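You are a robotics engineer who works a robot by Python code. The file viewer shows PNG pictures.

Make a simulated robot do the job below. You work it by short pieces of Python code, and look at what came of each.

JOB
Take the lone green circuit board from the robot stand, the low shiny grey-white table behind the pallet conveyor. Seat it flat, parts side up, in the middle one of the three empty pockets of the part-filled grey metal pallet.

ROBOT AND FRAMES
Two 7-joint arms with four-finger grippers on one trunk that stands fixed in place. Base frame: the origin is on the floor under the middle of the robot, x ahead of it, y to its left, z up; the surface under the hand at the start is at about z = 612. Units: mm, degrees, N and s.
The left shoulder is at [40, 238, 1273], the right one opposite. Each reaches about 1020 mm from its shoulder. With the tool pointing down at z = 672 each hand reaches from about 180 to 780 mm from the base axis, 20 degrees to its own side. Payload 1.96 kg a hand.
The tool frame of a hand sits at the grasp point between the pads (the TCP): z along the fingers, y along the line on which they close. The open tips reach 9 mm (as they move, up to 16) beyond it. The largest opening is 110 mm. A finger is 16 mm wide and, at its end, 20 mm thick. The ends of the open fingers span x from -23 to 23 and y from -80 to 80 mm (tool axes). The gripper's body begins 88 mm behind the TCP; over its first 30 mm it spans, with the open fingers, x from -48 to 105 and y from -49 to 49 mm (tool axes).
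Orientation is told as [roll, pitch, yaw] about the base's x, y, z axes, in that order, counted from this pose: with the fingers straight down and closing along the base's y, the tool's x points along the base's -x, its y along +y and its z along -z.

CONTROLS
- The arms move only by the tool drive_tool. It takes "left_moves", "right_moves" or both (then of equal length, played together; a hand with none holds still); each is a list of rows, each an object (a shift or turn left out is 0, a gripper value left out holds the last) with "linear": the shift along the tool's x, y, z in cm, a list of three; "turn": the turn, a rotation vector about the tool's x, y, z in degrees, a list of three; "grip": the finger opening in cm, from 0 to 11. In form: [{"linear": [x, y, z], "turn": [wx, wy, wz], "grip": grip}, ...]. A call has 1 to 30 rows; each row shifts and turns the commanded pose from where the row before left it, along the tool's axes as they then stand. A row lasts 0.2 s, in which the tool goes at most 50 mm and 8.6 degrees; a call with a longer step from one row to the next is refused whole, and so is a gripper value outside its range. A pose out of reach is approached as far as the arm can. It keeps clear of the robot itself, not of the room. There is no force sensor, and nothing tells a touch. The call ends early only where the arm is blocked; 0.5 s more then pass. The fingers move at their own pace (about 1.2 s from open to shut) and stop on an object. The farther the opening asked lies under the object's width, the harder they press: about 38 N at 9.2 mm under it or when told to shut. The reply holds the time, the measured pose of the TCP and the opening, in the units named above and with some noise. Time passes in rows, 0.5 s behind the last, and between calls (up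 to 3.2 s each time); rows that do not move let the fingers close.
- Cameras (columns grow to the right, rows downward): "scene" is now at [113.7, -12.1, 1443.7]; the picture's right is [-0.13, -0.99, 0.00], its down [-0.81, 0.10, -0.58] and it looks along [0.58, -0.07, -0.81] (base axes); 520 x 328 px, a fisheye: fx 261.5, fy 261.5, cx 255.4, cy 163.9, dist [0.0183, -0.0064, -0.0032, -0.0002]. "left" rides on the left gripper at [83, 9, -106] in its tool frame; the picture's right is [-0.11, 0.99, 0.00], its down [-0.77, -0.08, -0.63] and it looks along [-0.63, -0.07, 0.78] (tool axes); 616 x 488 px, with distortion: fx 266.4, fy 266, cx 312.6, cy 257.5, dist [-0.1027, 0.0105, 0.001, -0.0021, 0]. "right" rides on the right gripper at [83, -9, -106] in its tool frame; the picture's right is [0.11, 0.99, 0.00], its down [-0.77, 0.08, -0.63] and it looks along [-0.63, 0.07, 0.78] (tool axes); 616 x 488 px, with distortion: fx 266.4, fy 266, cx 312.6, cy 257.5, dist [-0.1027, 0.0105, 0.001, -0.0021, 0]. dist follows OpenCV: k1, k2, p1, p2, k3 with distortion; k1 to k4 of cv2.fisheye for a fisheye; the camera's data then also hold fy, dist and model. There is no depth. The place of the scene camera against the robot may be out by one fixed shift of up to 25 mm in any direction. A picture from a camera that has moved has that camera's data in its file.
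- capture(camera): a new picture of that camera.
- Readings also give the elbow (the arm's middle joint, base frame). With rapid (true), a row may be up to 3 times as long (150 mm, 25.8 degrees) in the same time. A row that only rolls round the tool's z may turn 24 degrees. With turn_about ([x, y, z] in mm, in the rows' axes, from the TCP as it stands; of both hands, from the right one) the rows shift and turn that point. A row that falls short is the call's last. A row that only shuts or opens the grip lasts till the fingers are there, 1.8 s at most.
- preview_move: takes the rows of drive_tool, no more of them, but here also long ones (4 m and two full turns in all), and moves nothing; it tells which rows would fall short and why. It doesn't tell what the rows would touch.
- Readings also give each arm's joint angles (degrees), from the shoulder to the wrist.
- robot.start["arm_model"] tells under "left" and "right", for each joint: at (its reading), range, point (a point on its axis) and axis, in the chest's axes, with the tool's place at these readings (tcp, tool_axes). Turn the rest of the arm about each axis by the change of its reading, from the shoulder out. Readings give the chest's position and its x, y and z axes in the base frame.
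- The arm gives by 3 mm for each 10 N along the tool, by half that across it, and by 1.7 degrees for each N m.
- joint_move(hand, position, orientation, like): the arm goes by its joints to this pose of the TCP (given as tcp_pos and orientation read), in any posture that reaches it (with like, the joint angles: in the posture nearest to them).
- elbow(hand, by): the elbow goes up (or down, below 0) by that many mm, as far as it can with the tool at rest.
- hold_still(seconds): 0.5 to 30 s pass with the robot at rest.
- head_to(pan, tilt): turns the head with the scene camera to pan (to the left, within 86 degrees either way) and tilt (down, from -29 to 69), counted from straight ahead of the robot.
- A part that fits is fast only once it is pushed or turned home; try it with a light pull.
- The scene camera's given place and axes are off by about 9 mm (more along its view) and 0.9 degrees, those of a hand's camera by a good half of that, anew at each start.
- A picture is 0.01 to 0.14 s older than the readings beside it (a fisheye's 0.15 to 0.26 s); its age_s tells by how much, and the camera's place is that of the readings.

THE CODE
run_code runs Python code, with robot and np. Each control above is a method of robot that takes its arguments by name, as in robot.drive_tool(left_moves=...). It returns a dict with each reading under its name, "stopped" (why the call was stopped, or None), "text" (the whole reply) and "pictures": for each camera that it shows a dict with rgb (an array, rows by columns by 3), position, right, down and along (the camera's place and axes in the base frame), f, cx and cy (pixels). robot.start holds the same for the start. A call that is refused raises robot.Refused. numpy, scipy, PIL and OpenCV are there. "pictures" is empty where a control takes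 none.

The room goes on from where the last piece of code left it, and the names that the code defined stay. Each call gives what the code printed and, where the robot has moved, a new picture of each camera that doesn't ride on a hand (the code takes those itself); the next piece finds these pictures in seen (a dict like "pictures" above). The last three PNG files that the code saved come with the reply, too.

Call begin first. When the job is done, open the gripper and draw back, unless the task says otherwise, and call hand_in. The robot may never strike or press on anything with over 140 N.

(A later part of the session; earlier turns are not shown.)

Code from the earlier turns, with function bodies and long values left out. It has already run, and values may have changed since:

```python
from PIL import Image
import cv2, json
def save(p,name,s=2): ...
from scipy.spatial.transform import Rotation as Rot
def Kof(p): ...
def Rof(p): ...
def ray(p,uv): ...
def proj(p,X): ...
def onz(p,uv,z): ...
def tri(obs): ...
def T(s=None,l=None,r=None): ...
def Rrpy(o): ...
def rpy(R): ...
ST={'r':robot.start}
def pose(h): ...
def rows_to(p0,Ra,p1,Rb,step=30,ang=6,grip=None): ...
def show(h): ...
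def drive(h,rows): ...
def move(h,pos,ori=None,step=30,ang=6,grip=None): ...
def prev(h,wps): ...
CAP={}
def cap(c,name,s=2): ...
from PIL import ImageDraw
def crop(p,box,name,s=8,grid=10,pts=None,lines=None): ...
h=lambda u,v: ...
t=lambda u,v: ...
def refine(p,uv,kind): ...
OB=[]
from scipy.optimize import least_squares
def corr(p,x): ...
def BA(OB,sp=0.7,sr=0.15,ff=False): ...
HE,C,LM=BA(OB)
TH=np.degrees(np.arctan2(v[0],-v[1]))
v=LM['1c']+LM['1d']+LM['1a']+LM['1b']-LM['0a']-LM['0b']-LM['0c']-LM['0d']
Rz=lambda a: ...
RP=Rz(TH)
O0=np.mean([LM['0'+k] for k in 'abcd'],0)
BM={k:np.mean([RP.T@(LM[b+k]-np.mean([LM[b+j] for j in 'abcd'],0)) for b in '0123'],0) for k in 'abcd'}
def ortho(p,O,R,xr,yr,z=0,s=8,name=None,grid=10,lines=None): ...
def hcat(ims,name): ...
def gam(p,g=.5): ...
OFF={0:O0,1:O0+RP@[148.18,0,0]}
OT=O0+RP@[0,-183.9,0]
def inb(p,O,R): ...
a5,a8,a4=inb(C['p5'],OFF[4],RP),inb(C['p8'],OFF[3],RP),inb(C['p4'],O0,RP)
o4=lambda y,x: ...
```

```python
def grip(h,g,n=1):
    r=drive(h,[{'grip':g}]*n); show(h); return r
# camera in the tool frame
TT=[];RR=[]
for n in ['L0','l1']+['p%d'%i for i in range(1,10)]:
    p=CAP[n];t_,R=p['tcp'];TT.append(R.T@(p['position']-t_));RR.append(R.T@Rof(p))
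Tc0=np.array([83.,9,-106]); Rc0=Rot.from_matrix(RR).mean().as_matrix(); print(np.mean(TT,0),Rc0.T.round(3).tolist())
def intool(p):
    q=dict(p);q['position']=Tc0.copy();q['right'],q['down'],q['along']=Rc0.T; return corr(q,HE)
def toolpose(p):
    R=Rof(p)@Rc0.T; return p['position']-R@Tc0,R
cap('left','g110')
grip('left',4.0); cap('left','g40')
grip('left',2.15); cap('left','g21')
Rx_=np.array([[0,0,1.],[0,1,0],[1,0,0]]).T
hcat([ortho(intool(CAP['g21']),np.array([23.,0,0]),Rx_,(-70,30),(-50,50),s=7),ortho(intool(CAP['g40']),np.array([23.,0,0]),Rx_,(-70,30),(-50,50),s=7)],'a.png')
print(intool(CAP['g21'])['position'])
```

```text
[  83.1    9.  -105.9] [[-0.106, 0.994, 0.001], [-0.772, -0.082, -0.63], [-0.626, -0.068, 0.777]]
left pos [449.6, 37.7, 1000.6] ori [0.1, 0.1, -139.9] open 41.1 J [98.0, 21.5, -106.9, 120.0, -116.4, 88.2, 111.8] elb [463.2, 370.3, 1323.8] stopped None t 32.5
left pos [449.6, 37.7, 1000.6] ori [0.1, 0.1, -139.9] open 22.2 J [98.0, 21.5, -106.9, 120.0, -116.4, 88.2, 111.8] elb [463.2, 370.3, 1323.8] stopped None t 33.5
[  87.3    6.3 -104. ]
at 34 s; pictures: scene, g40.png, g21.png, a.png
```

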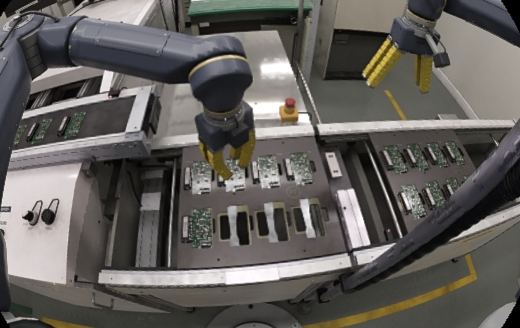

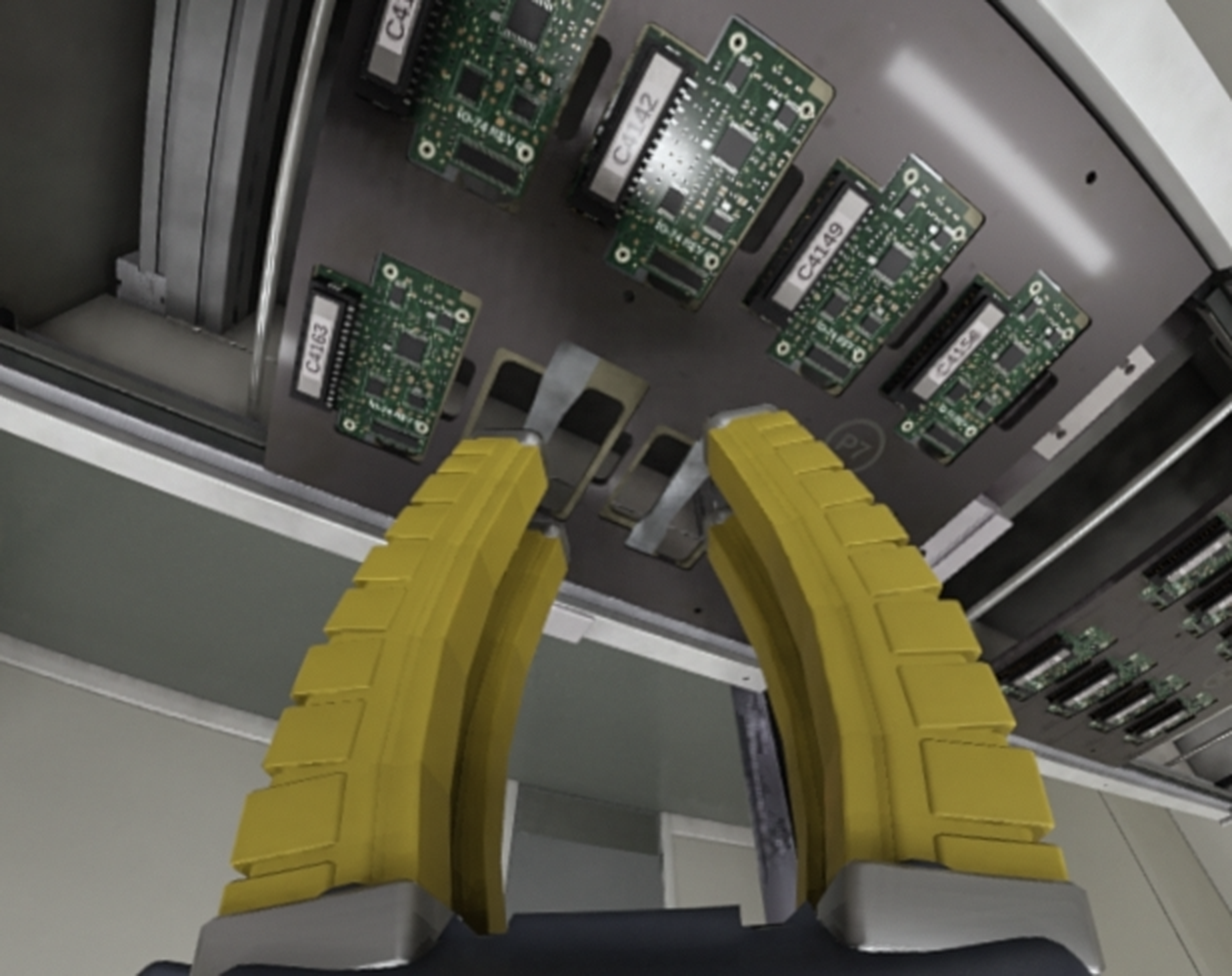

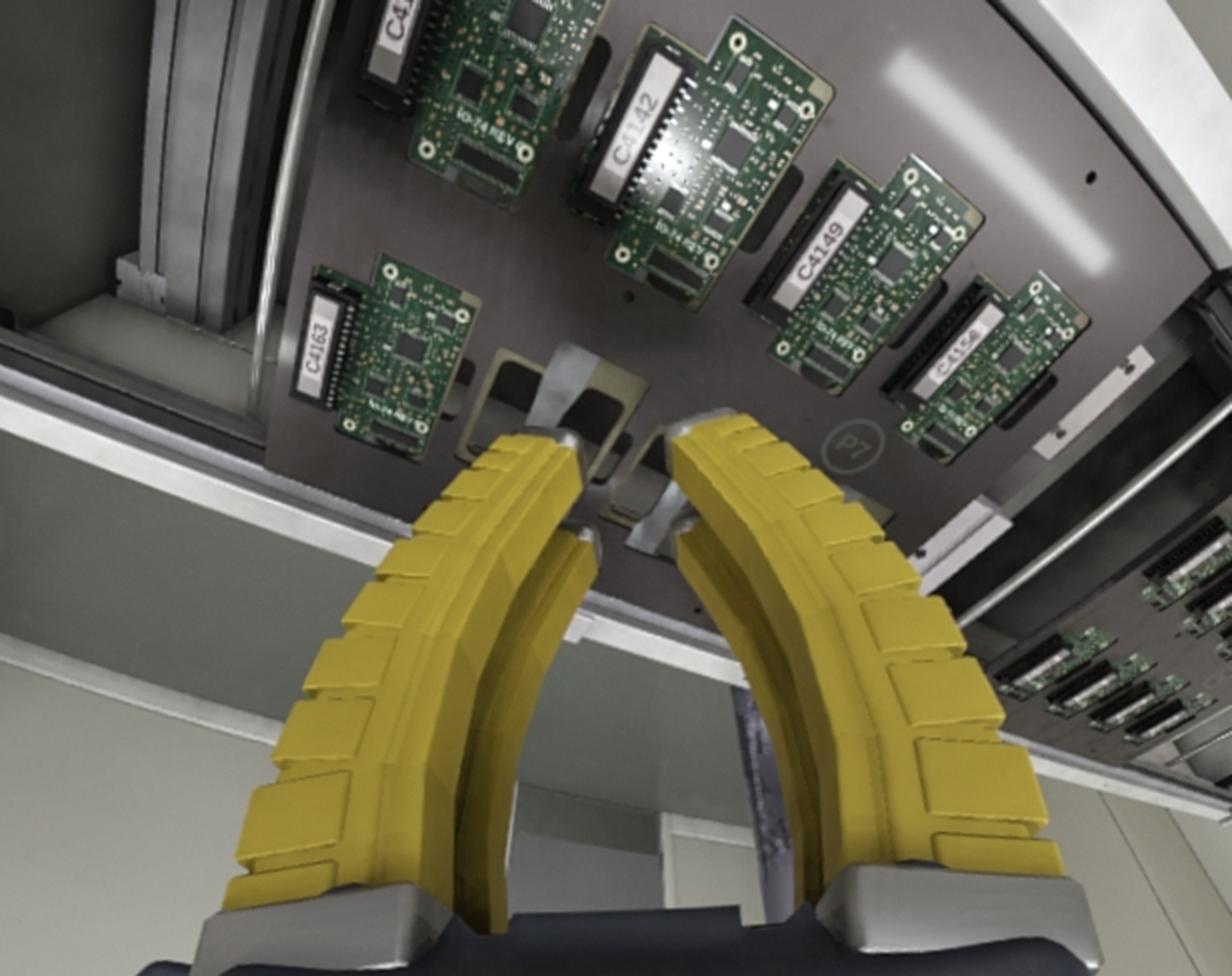

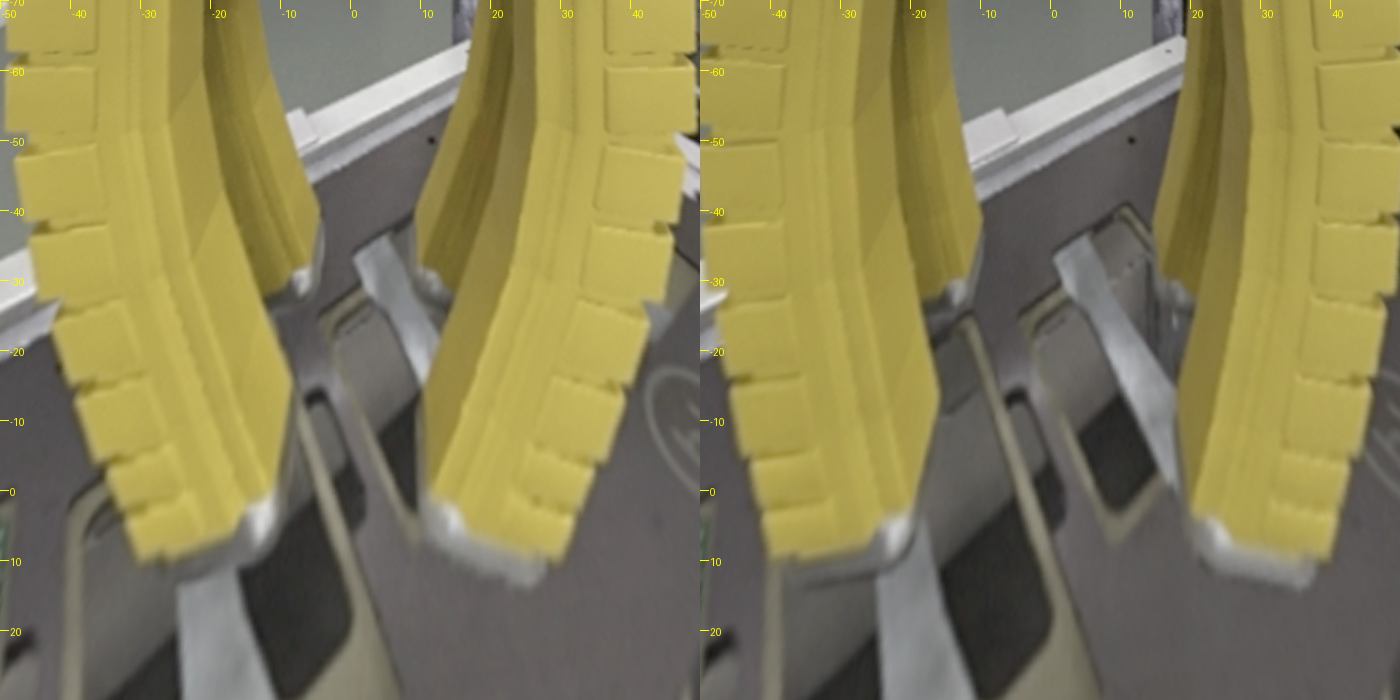

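```python
grip('left',6.7); cap('left','g67')
hcat([ortho(intool(CAP['g67']),np.array([23.,0,0]),Rx_,(-50,30),(-60,60),s=7),ortho(intool(CAP['g67']),np.array([-7.,0,0]),Rx_,(-50,30),(-60,60),s=7)],'a.png')
def boardpose(obsl,init):
    def f(x):
        R=Rz(x[3]); return np.concatenate([proj(p,x[:3]+R@np.array(m))-uv for p,m,uv in obsl])
    s=least_squares(f,init); print('fit',s.x,'res',np.round(s.fun,1).tolist()); return s.x
crop(C['p1'],(320,310,390,370),'b.png',10)
x=boardpose([(C['l1'],BM['a'],(322.4,193.8)),(C['l1'],BM['c'],(305.8,141.8)),(C['l1'],BM['d'],(286.7,154.5)),(C['L0'],BM['a'],(282,284.5))],[785,130,745,215])
print('conn',x[:3]+Rz(x[3])@[-6.5,38.6,0])
print('upper screw far',tri([(C['l1'],h(1060,371)),(C['L0'],h(748,723)),(C['p1'],h(1122,872))]))
print('upper screw near',tri([(C['L0'],h(724,545)),(C['p1'],h(1222,598))]))
print('upper corner far',tri([(C['l1'],h(981,402)),(C['L0'],h(706,731))]))
print('bolt near',tri([(C['L0'],h(681,520)),(C['p1'],h(1102,518))]))
print('near block corner',tri([(C['L0'],h(667,404)),(C['p1'],h(1079,467)),(C['p2'],h(1190,738))]))
print('motor',tri([(C['L0'],h(662,518)),(C['p1'],h(1043,603))]))
print('motor',tri([(C['L0'],h(678,688)),(C['l1'],h(935,318))]))
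```

```text
left pos [449.6, 37.7, 1000.6] ori [0.1, 0.1, -139.9] open 68.5 J [98.0, 21.5, -106.9, 120.0, -116.4, 88.2, 111.8] elb [463.2, 370.3, 1323.8] stopped None t 34.6
fit [773.3 142.8 751.6 215.2] res [0.2, -0.3, 0.0, 0.1, 0.1, 0.1, -0.4, 0.1]
conn [800.9 115.  751.6]
upper screw far (array([ 697.9,  306.8, 1019.7]), [[-0.3, 0.2], [0.1, 0.7], [-0.2, -1.0]])
upper screw near (array([ 543.3,  276.5, 1019.2]), [[0.1, 0.3], [-0.2, -0.3]])
upper corner far (array([ 711.1,  281.4, 1016.1]), [[-0.0, -0.0], [0.0, 0.0]])
bolt near (array([537.5, 253.6, 987.1]), [[-6.9, -14.0], [9.7, 15.1]])
near block corner (array([512.3, 255.7, 947. ]), [[-0.1, 0.3], [-0.7, 0.3], [0.9, -0.6]])
motor (array([580.1, 253.8, 955.9]), [[0.1, 0.4], [-0.2, -0.5]])
motor (array([ 683.2,  263.2, 1000.9]), [[0.1, 0.1], [-0.2, -0.1]])
at 35 s; pictures: scene, g67.png, a.png, b.png
```

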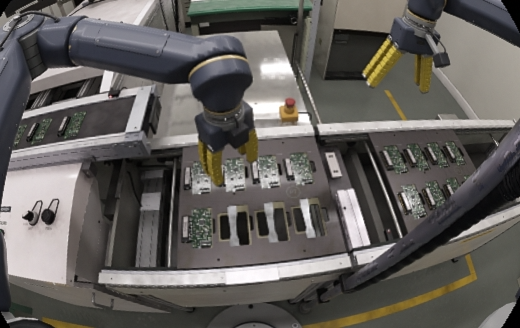

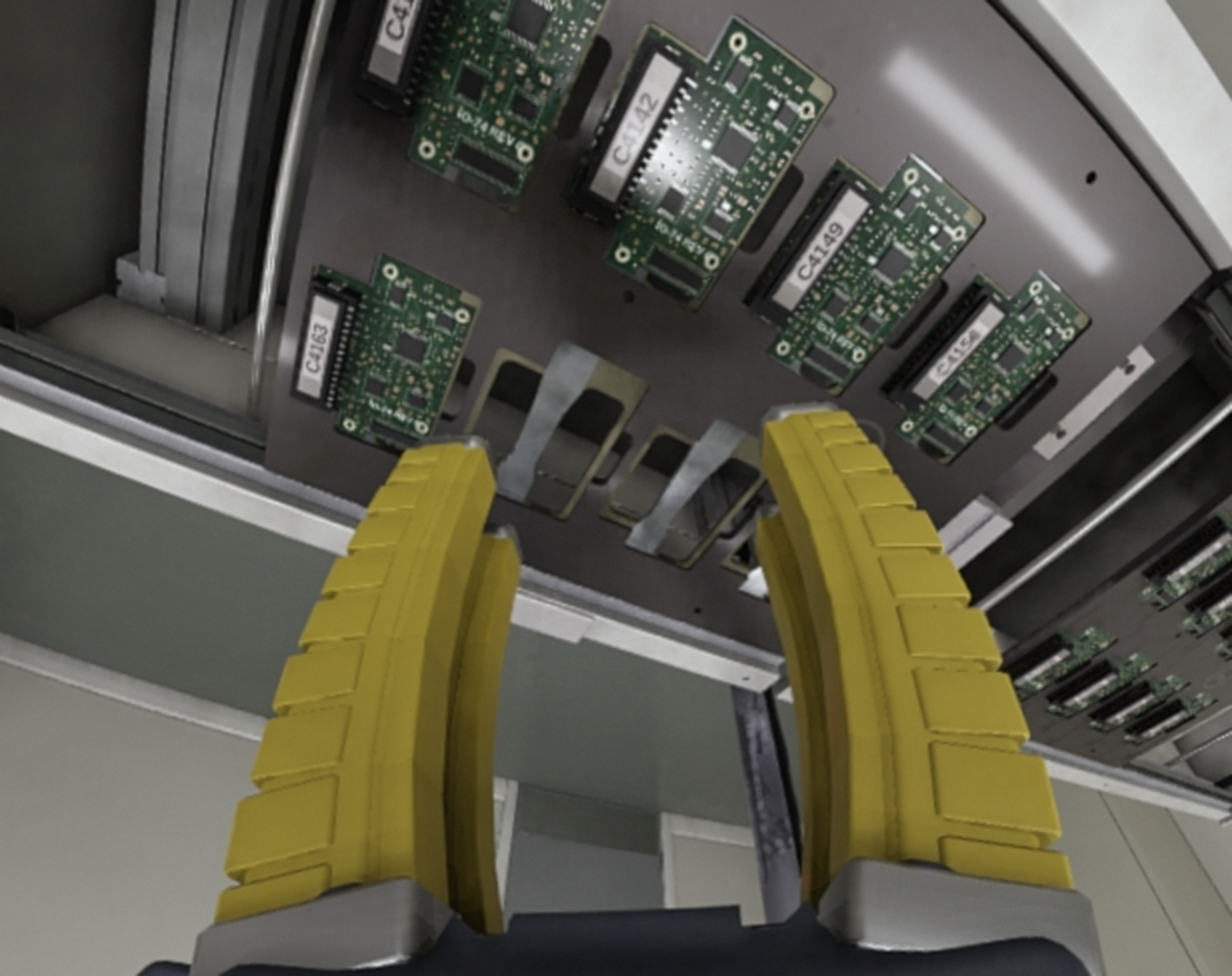

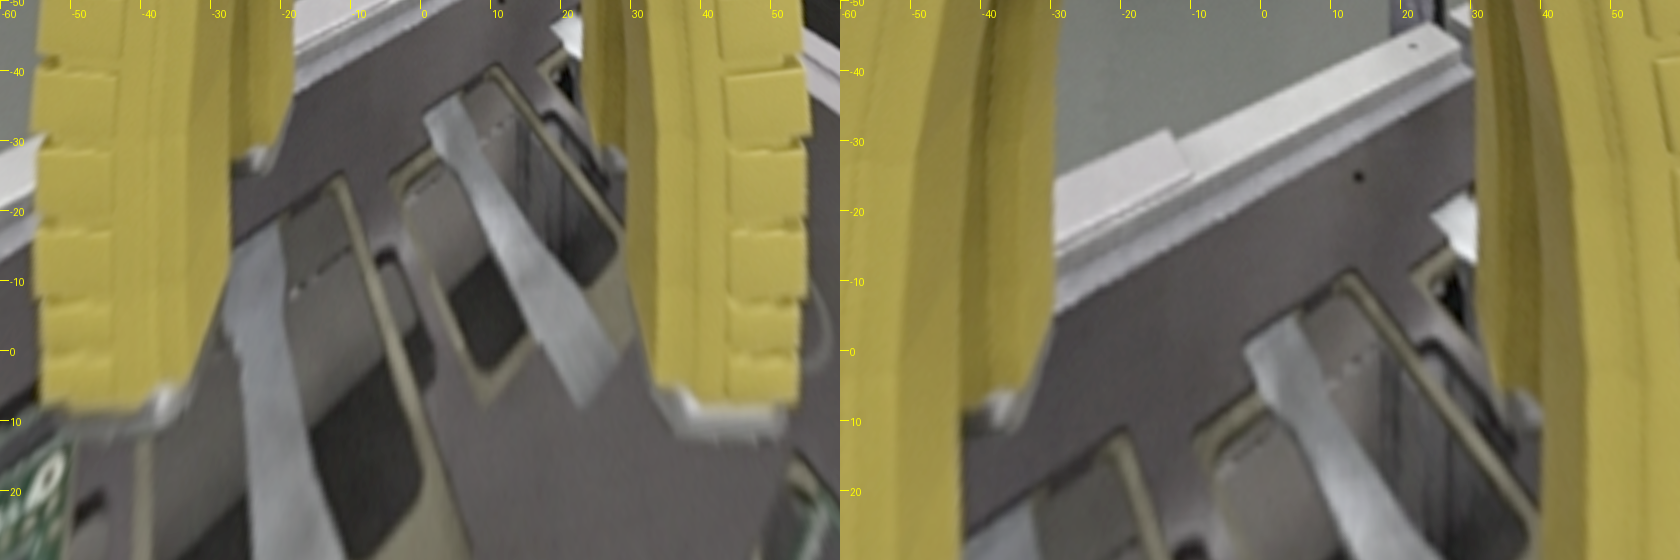

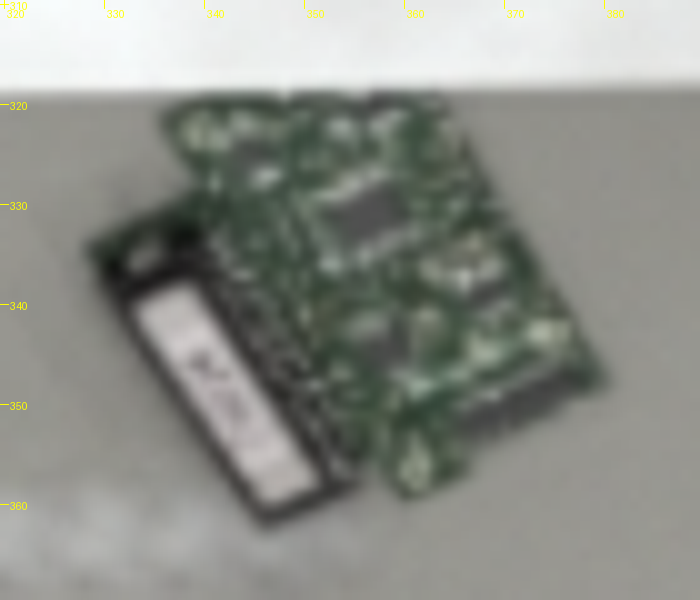

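```python
AM=robot.start['arm_model']['left']; CH=np.array([0,0,1273.])
def fk(q):
    R=np.eye(3);t_=np.zeros(3);pts=[]
    for i in range(7):
        pt=np.array(AM['point'][i]);ax=np.array(AM['axis'][i]);ax=ax/np.linalg.norm(ax)
        pts.append(R@pt+t_+CH)
        Ri=Rot.from_rotvec(ax*np.radians(q[i]-AM['at'][i])).as_matrix()
        t_=t_+R@(pt-Ri@pt);R=R@Ri
    return R@np.array(AM['tcp'])+t_+CH,R@np.array(AM['tool_axes']).T,np.array(pts)
q=ST['r']['left_joint angles']; print(fk(q)[0],ST['r']['left_tcp_pos'])
for j4 in [2,10,15,20,25,30,40,50]:
    qq=list(q);qq[3]=j4;P_=fk(qq)[2];print(j4,np.linalg.norm(P_[5]-P_[1]))
BX=boardpose([(C['l1'],BM['a'],(322.4,193.8)),(C['l1'],BM['c'],(305.8,141.8)),(C['l1'],BM['d'],(286.7,154.5)),(C['L0'],BM['a'],(282,284.5)),(C['p1'],BM['d'],(339.7,323)),(C['p1'],BM['b'],(374,342.7)),(C['p1'],BM['a'],(361.3,356))],[785,130,745,215])
def grasp(BX,th,yb=38.6,zb=5.5,zc=7):
    R=Rrpy([0,-th,BX[3]+90]); c=BX[:3]+Rz(BX[3])@[-6.5,yb,zb]
    return c-R@[15,0,zc],R
for th in [18,20,22,25]:
    p,R=grasp(BX,th); w=p-228*R[:,2]; print(th,p,w,np.linalg.norm(w-[40,238,1273]),'cam',p+R@Tc0)
    prev('left',[([620,50,1000],[0,-10,280]),(p+[0,-20,150],R),(p+[0,0,50],R),(p,R)])
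```

```text
[ 450.7   38.7 1001. ] [449.6, 37.7, 1000.6]
2 787.0601301350534
10 788.8466579388993
15 788.0419789685005
20 785.7608029785912
25 782.0076785900327
30 776.7900947278746
40 762.0061615381111
50 741.5274015326447
fit [773.2 142.9 752.4 215.2] res [0.2, -0.2, 0.1, 0.2, 0.2, 0.1, -0.4, 0.3, -0.4, -0.5, 0.3, -0.2, -0.1, 0.3]
18 [807.7 105.2 769.2] [767.1 162.8 986. ] 785.3218339053426 cam [750.7 201.7 844.3]
every row is in reach
20 [807.5 105.5 769.6] [762.6 169.3 983.8] 781.3032320655184 cam [749.  204.1 840.8]
every row is in reach
22 [807.2 105.8 770. ] [758.  175.7 981.4] 777.5022190032006 cam [747.4 206.4 837.2]
every row is in reach
25 [806.8 106.4 770.5] [751.4 185.2 977.2] 772.2257997358428 cam [745.1 209.7 831.5]
every row is in reach
at 35 s; pictures: scene
```

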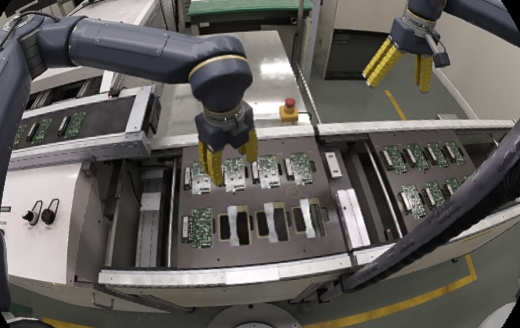

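```python
pg,Rg=grasp(BX,20)
move('left',[620,50,1020],[0,-10,280],grip=8.6)
move('left',pg+[0,-30,170],Rg)
print(fk(ST['r']['left_joint angles'])[2])
cap('left','q1'); robot.head_to(pan=12,tilt=42); cap('scene','s3',3);
```

```text
left pos [621.8, 50.2, 1020.2] ori [-0.3, -9.8, -80.1] open 86.6 J [91.7, 24.6, -97.1, 92.5, -112.1, 88.2, 141.4] elb [456.2, 395.6, 1282.9] stopped None t 37.3
left pos [806.7, 76.2, 937.9] ori [0.1, -20.2, -54.6] open 86.6 J [80.3, 14.8, -89.5, 51.5, -110.4, 74.9, 139.5] elb [468.9, 317.9, 1201.8] stopped None t 39.2
[[  40.   161.1 1273. ]
 [  40.   238.3 1273. ]
 [ 166.6  272.2 1251.4]
 [ 470.1  319.3 1199.8]
 [ 576.5  280.2 1182.2]
 [ 761.4  140.6 1152.2]
 [ 772.3  125.2 1100.5]]
at 40 s; pictures: scene, q1.png, s3.png
```

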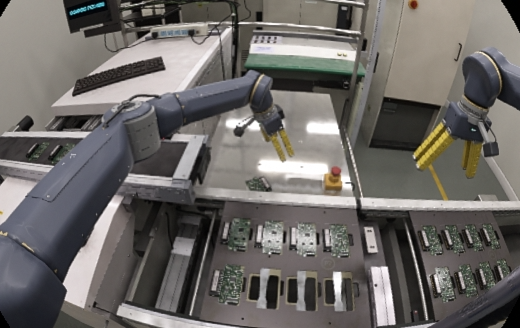

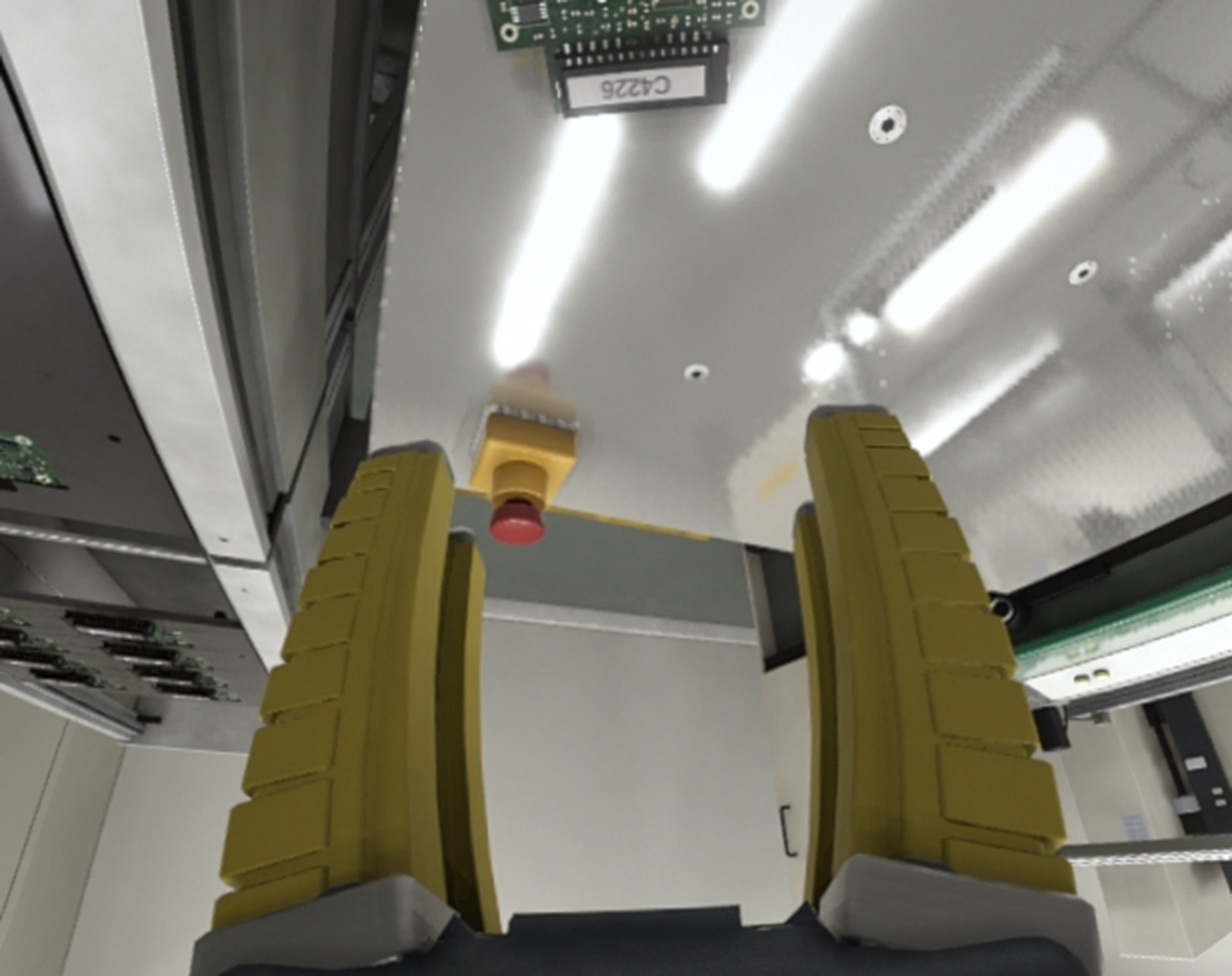

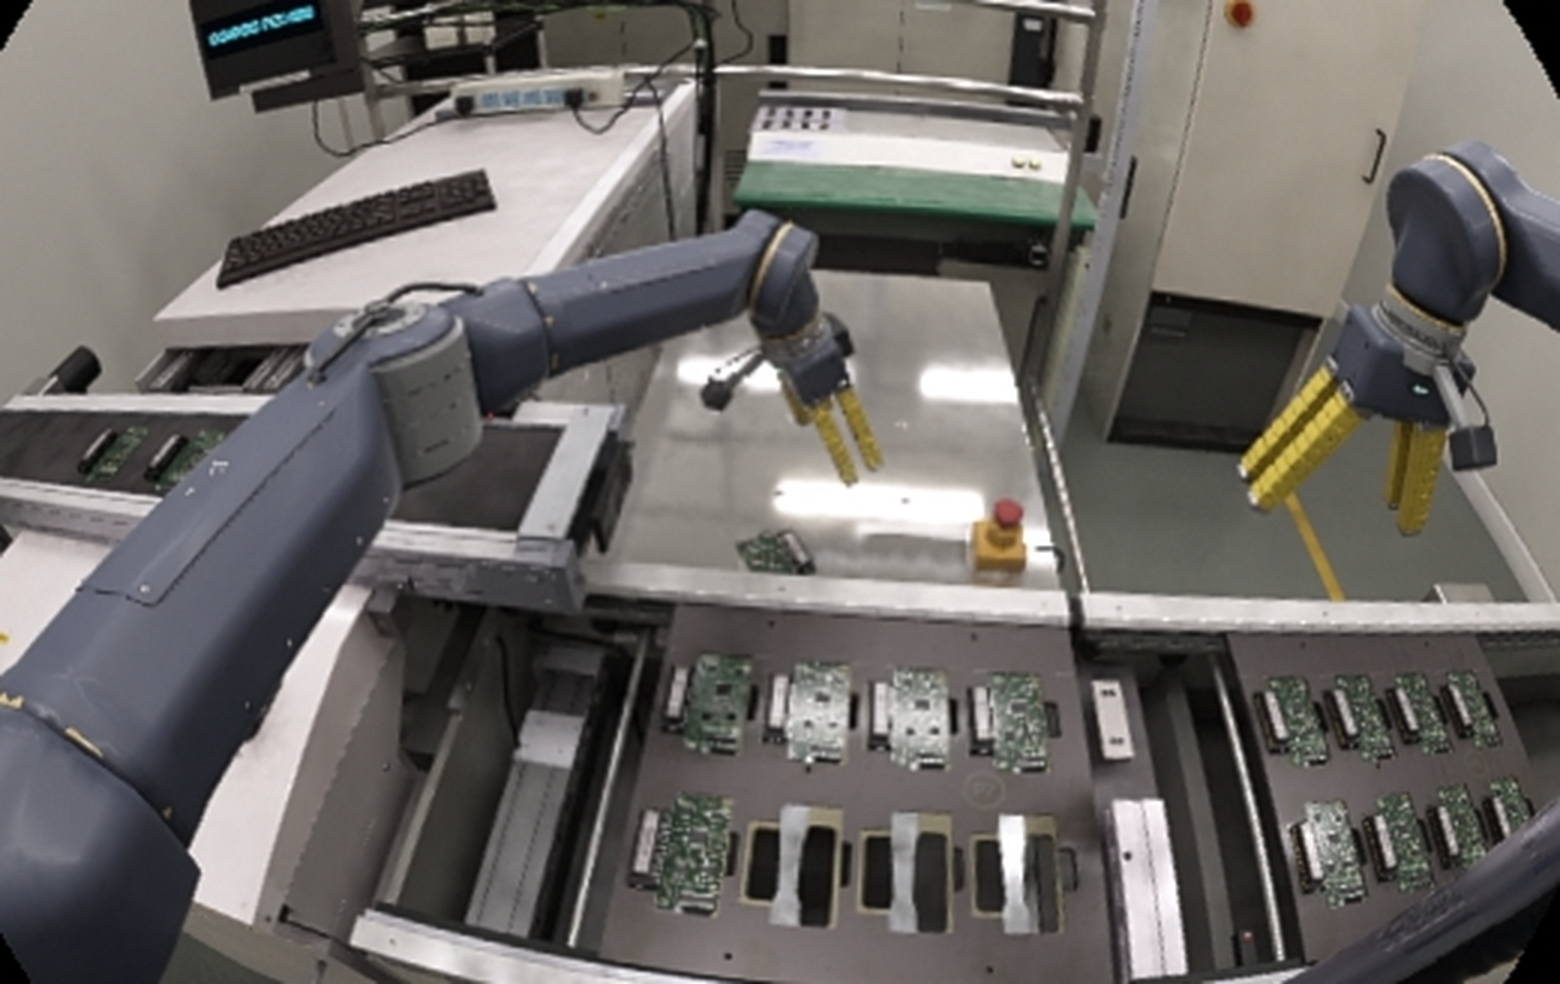

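```python
r=robot.elbow(hand='left',by=100); ST['r']=r; show('left'); print(fk(r['left_joint angles'])[2])
move('left',pg+[0,-10,90],Rg)
print(fk(ST['r']['left_joint angles'])[2])
cap('left','q2'); cap('scene','s3',3);
```

```text
left pos [807.0, 76.6, 939.2] ori [0.2, -20.3, -54.7] open 86.6 J [96.4, 8.3, -135.2, 51.6, -55.9, 50.6, 136.3] elb [477.7, 279.1, 1297.8] stopped None t 42.2
[[  40.   161.1 1273. ]
 [  40.   238.3 1273. ]
 [ 170.6  257.5 1287.7]
 [ 481.1  279.1 1298.9]
 [ 585.5  247.  1263.8]
 [ 761.2  140.3 1152.8]
 [ 772.2  124.8 1101.2]]
left pos [808.5, 95.6, 859.1] ori [-0.3, -20.1, -54.9] open 86.6 J [85.8, 9.6, -126.1, 43.8, -65.6, 52.3, 132.6] elb [479.6, 284.2, 1220.1] stopped None t 43.3
[[  40.   161.1 1273. ]
 [  40.   238.3 1273. ]
 [ 170.6  260.4 1263.4]
 [ 478.2  285.7 1221.3]
 [ 583.4  261.2 1182.8]
 [ 764.   160.5 1074. ]
 [ 774.5  144.9 1022.3]]
at 43 s; pictures: scene, q2.png, s3.png
```

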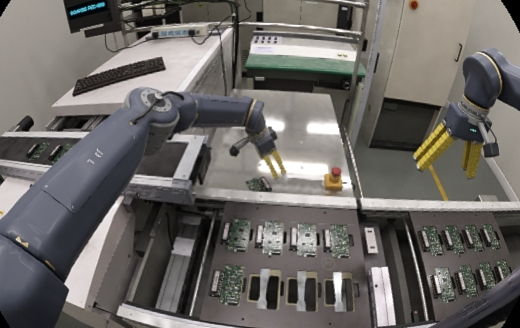

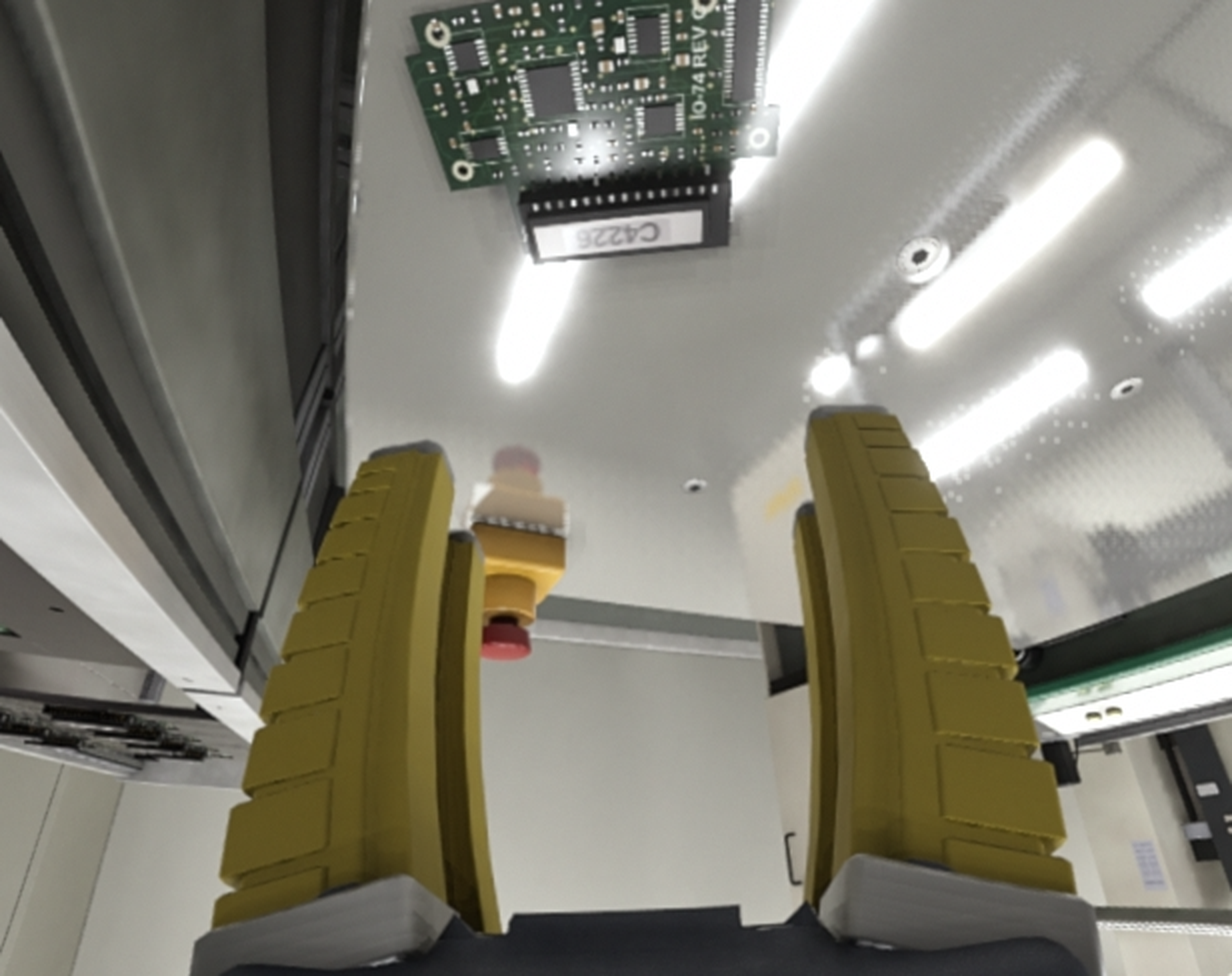

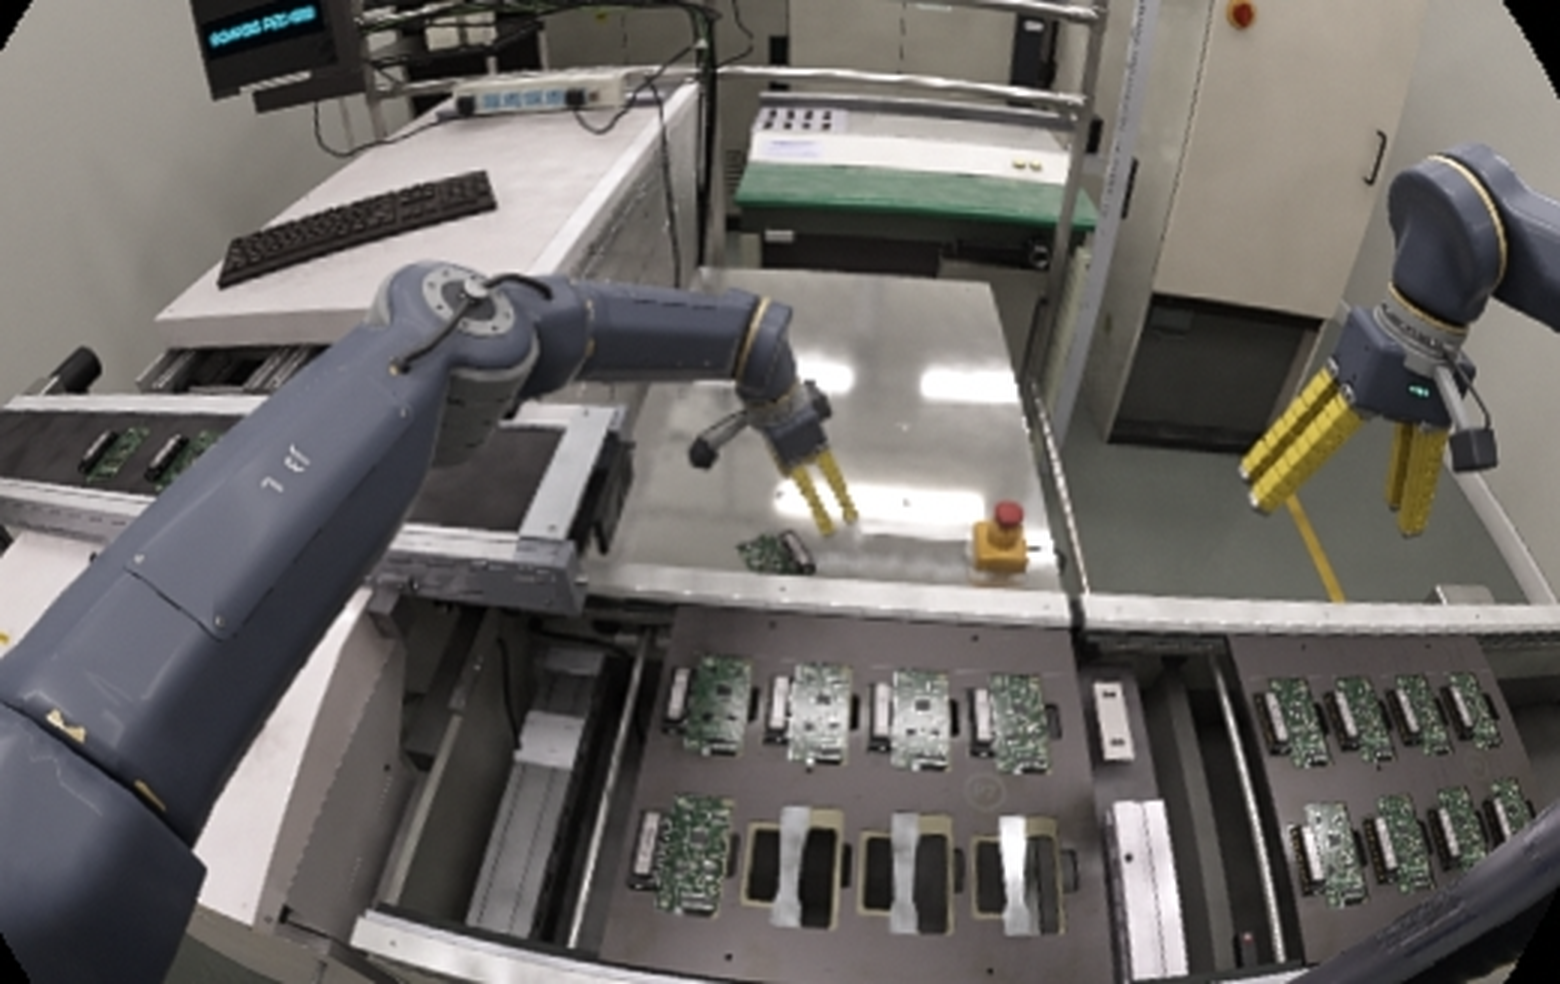

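```python
move('left',pg+[0,0,35],Rg,step=15)
print(fk(ST['r']['left_joint angles'])[2])
p=cap('left','q3')
c=corr(p,HE)
for k in 'abcd': print(k,proj(c,BX[:3]+Rz(BX[3])@BM[k])*2)
ortho(c,BX[:3],Rz(BX[3]),(-65,55),(-40,70),name='a.png');
```

```text
left pos [805.5, 105.2, 804.1] ori [-0.1, -19.6, -55.1] open 86.6 J [79.5, 7.7, -124.8, 35.8, -65.0, 52.1, 127.4] elb [472.9, 273.8, 1174.6] stopped None t 44.4
[[  40.   161.1 1273. ]
 [  40.   238.3 1273. ]
 [ 169.4  256.1 1249. ]
 [ 471.4  270.7 1173.9]
 [ 577.2  254.7 1132.5]
 [ 762.4  168.9 1018.9]
 [ 772.8  153.8  967.1]]
a [777.7 273.8]
b [718.2 128.9]
c [392.1 172.1]
d [433.2 310.8]
at 45 s; pictures: scene, q3.png, a.png
```

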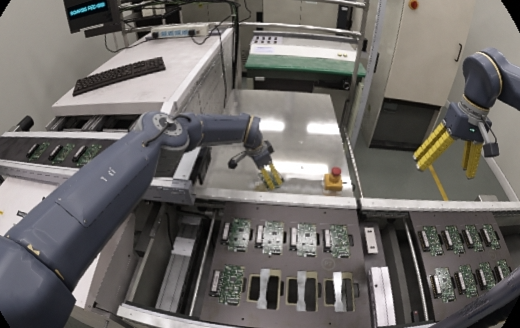

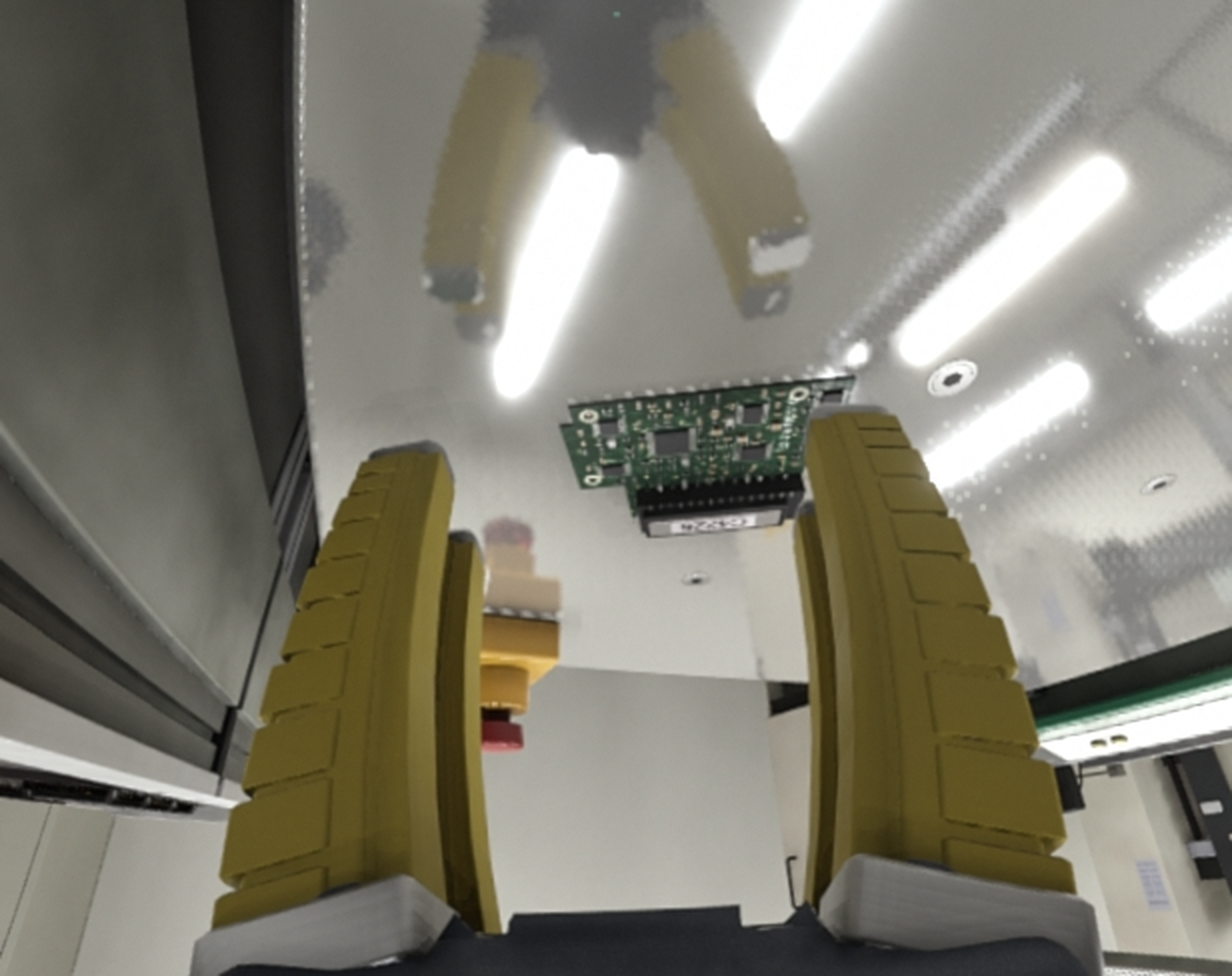

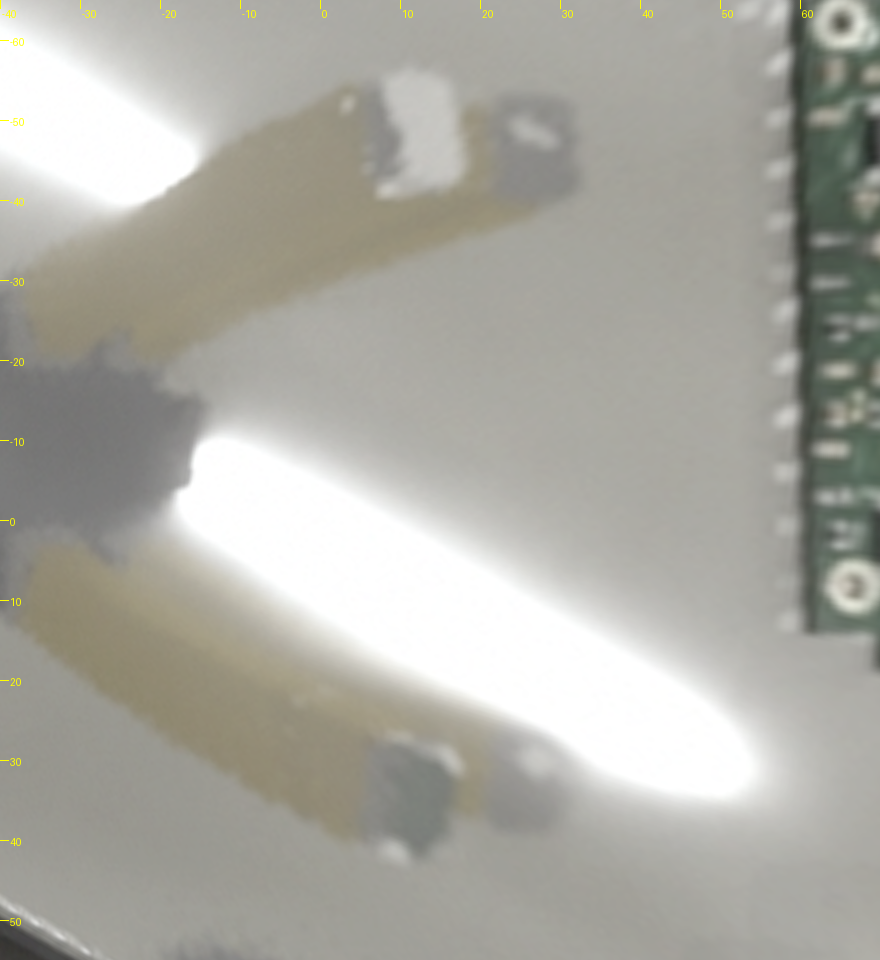

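```python
r=robot.hold_still(seconds=2); ST['r']=r; show('left')
p=cap('left','q4'); cap('scene','s4',3)
print(np.abs(CAP['q4']['rgb'][180:275,270:430].astype(int)-CAP['q3']['rgb'][180:275,270:430]).mean())
def rings(n,d):
    return [(corr(CAP[n],HE),BM[k],refine(CAP[n],h(*uv),0)[0]) for k,uv in d.items()]
B1=boardpose(rings('q2',{'c':(436,33),'d':(462,170),'a':(759,137)})+rings('q1',{'d':(509,32),'a':(750,10)}),BX)
B2=boardpose(rings('q4',{'c':(588,415),'d':(592,479),'b':(798,394)}),BX+[60,-40,0,0])
print('conn',B2[:3]+Rz(B2[3])@[-6.5,38.6,0])
crop(p,(265,170,445,285),'a.png',7)
```

```text
left pos [805.4, 105.0, 804.2] ori [0.0, -19.5, -55.1] open 86.6 J [79.6, 7.8, -124.9, 36.0, -65.0, 51.9, 127.7] elb [471.2, 274.4, 1175.0] stopped None t 46.7
7.805592105263158
fit [772.8 143.5 751.8 214.9] res [0.0, 0.2, 0.1, 0.2, -0.5, 0.3, 0.2, -0.6, 0.3, -0.4]
fit [846.3  91.8 752.9 216.4] res [0.0, -0.0, -0.0, 0.0, -0.0, -0.0]
conn [874.5  64.6 752.9]
at 47 s; pictures: scene, q4.png, s4.png, a.png
```

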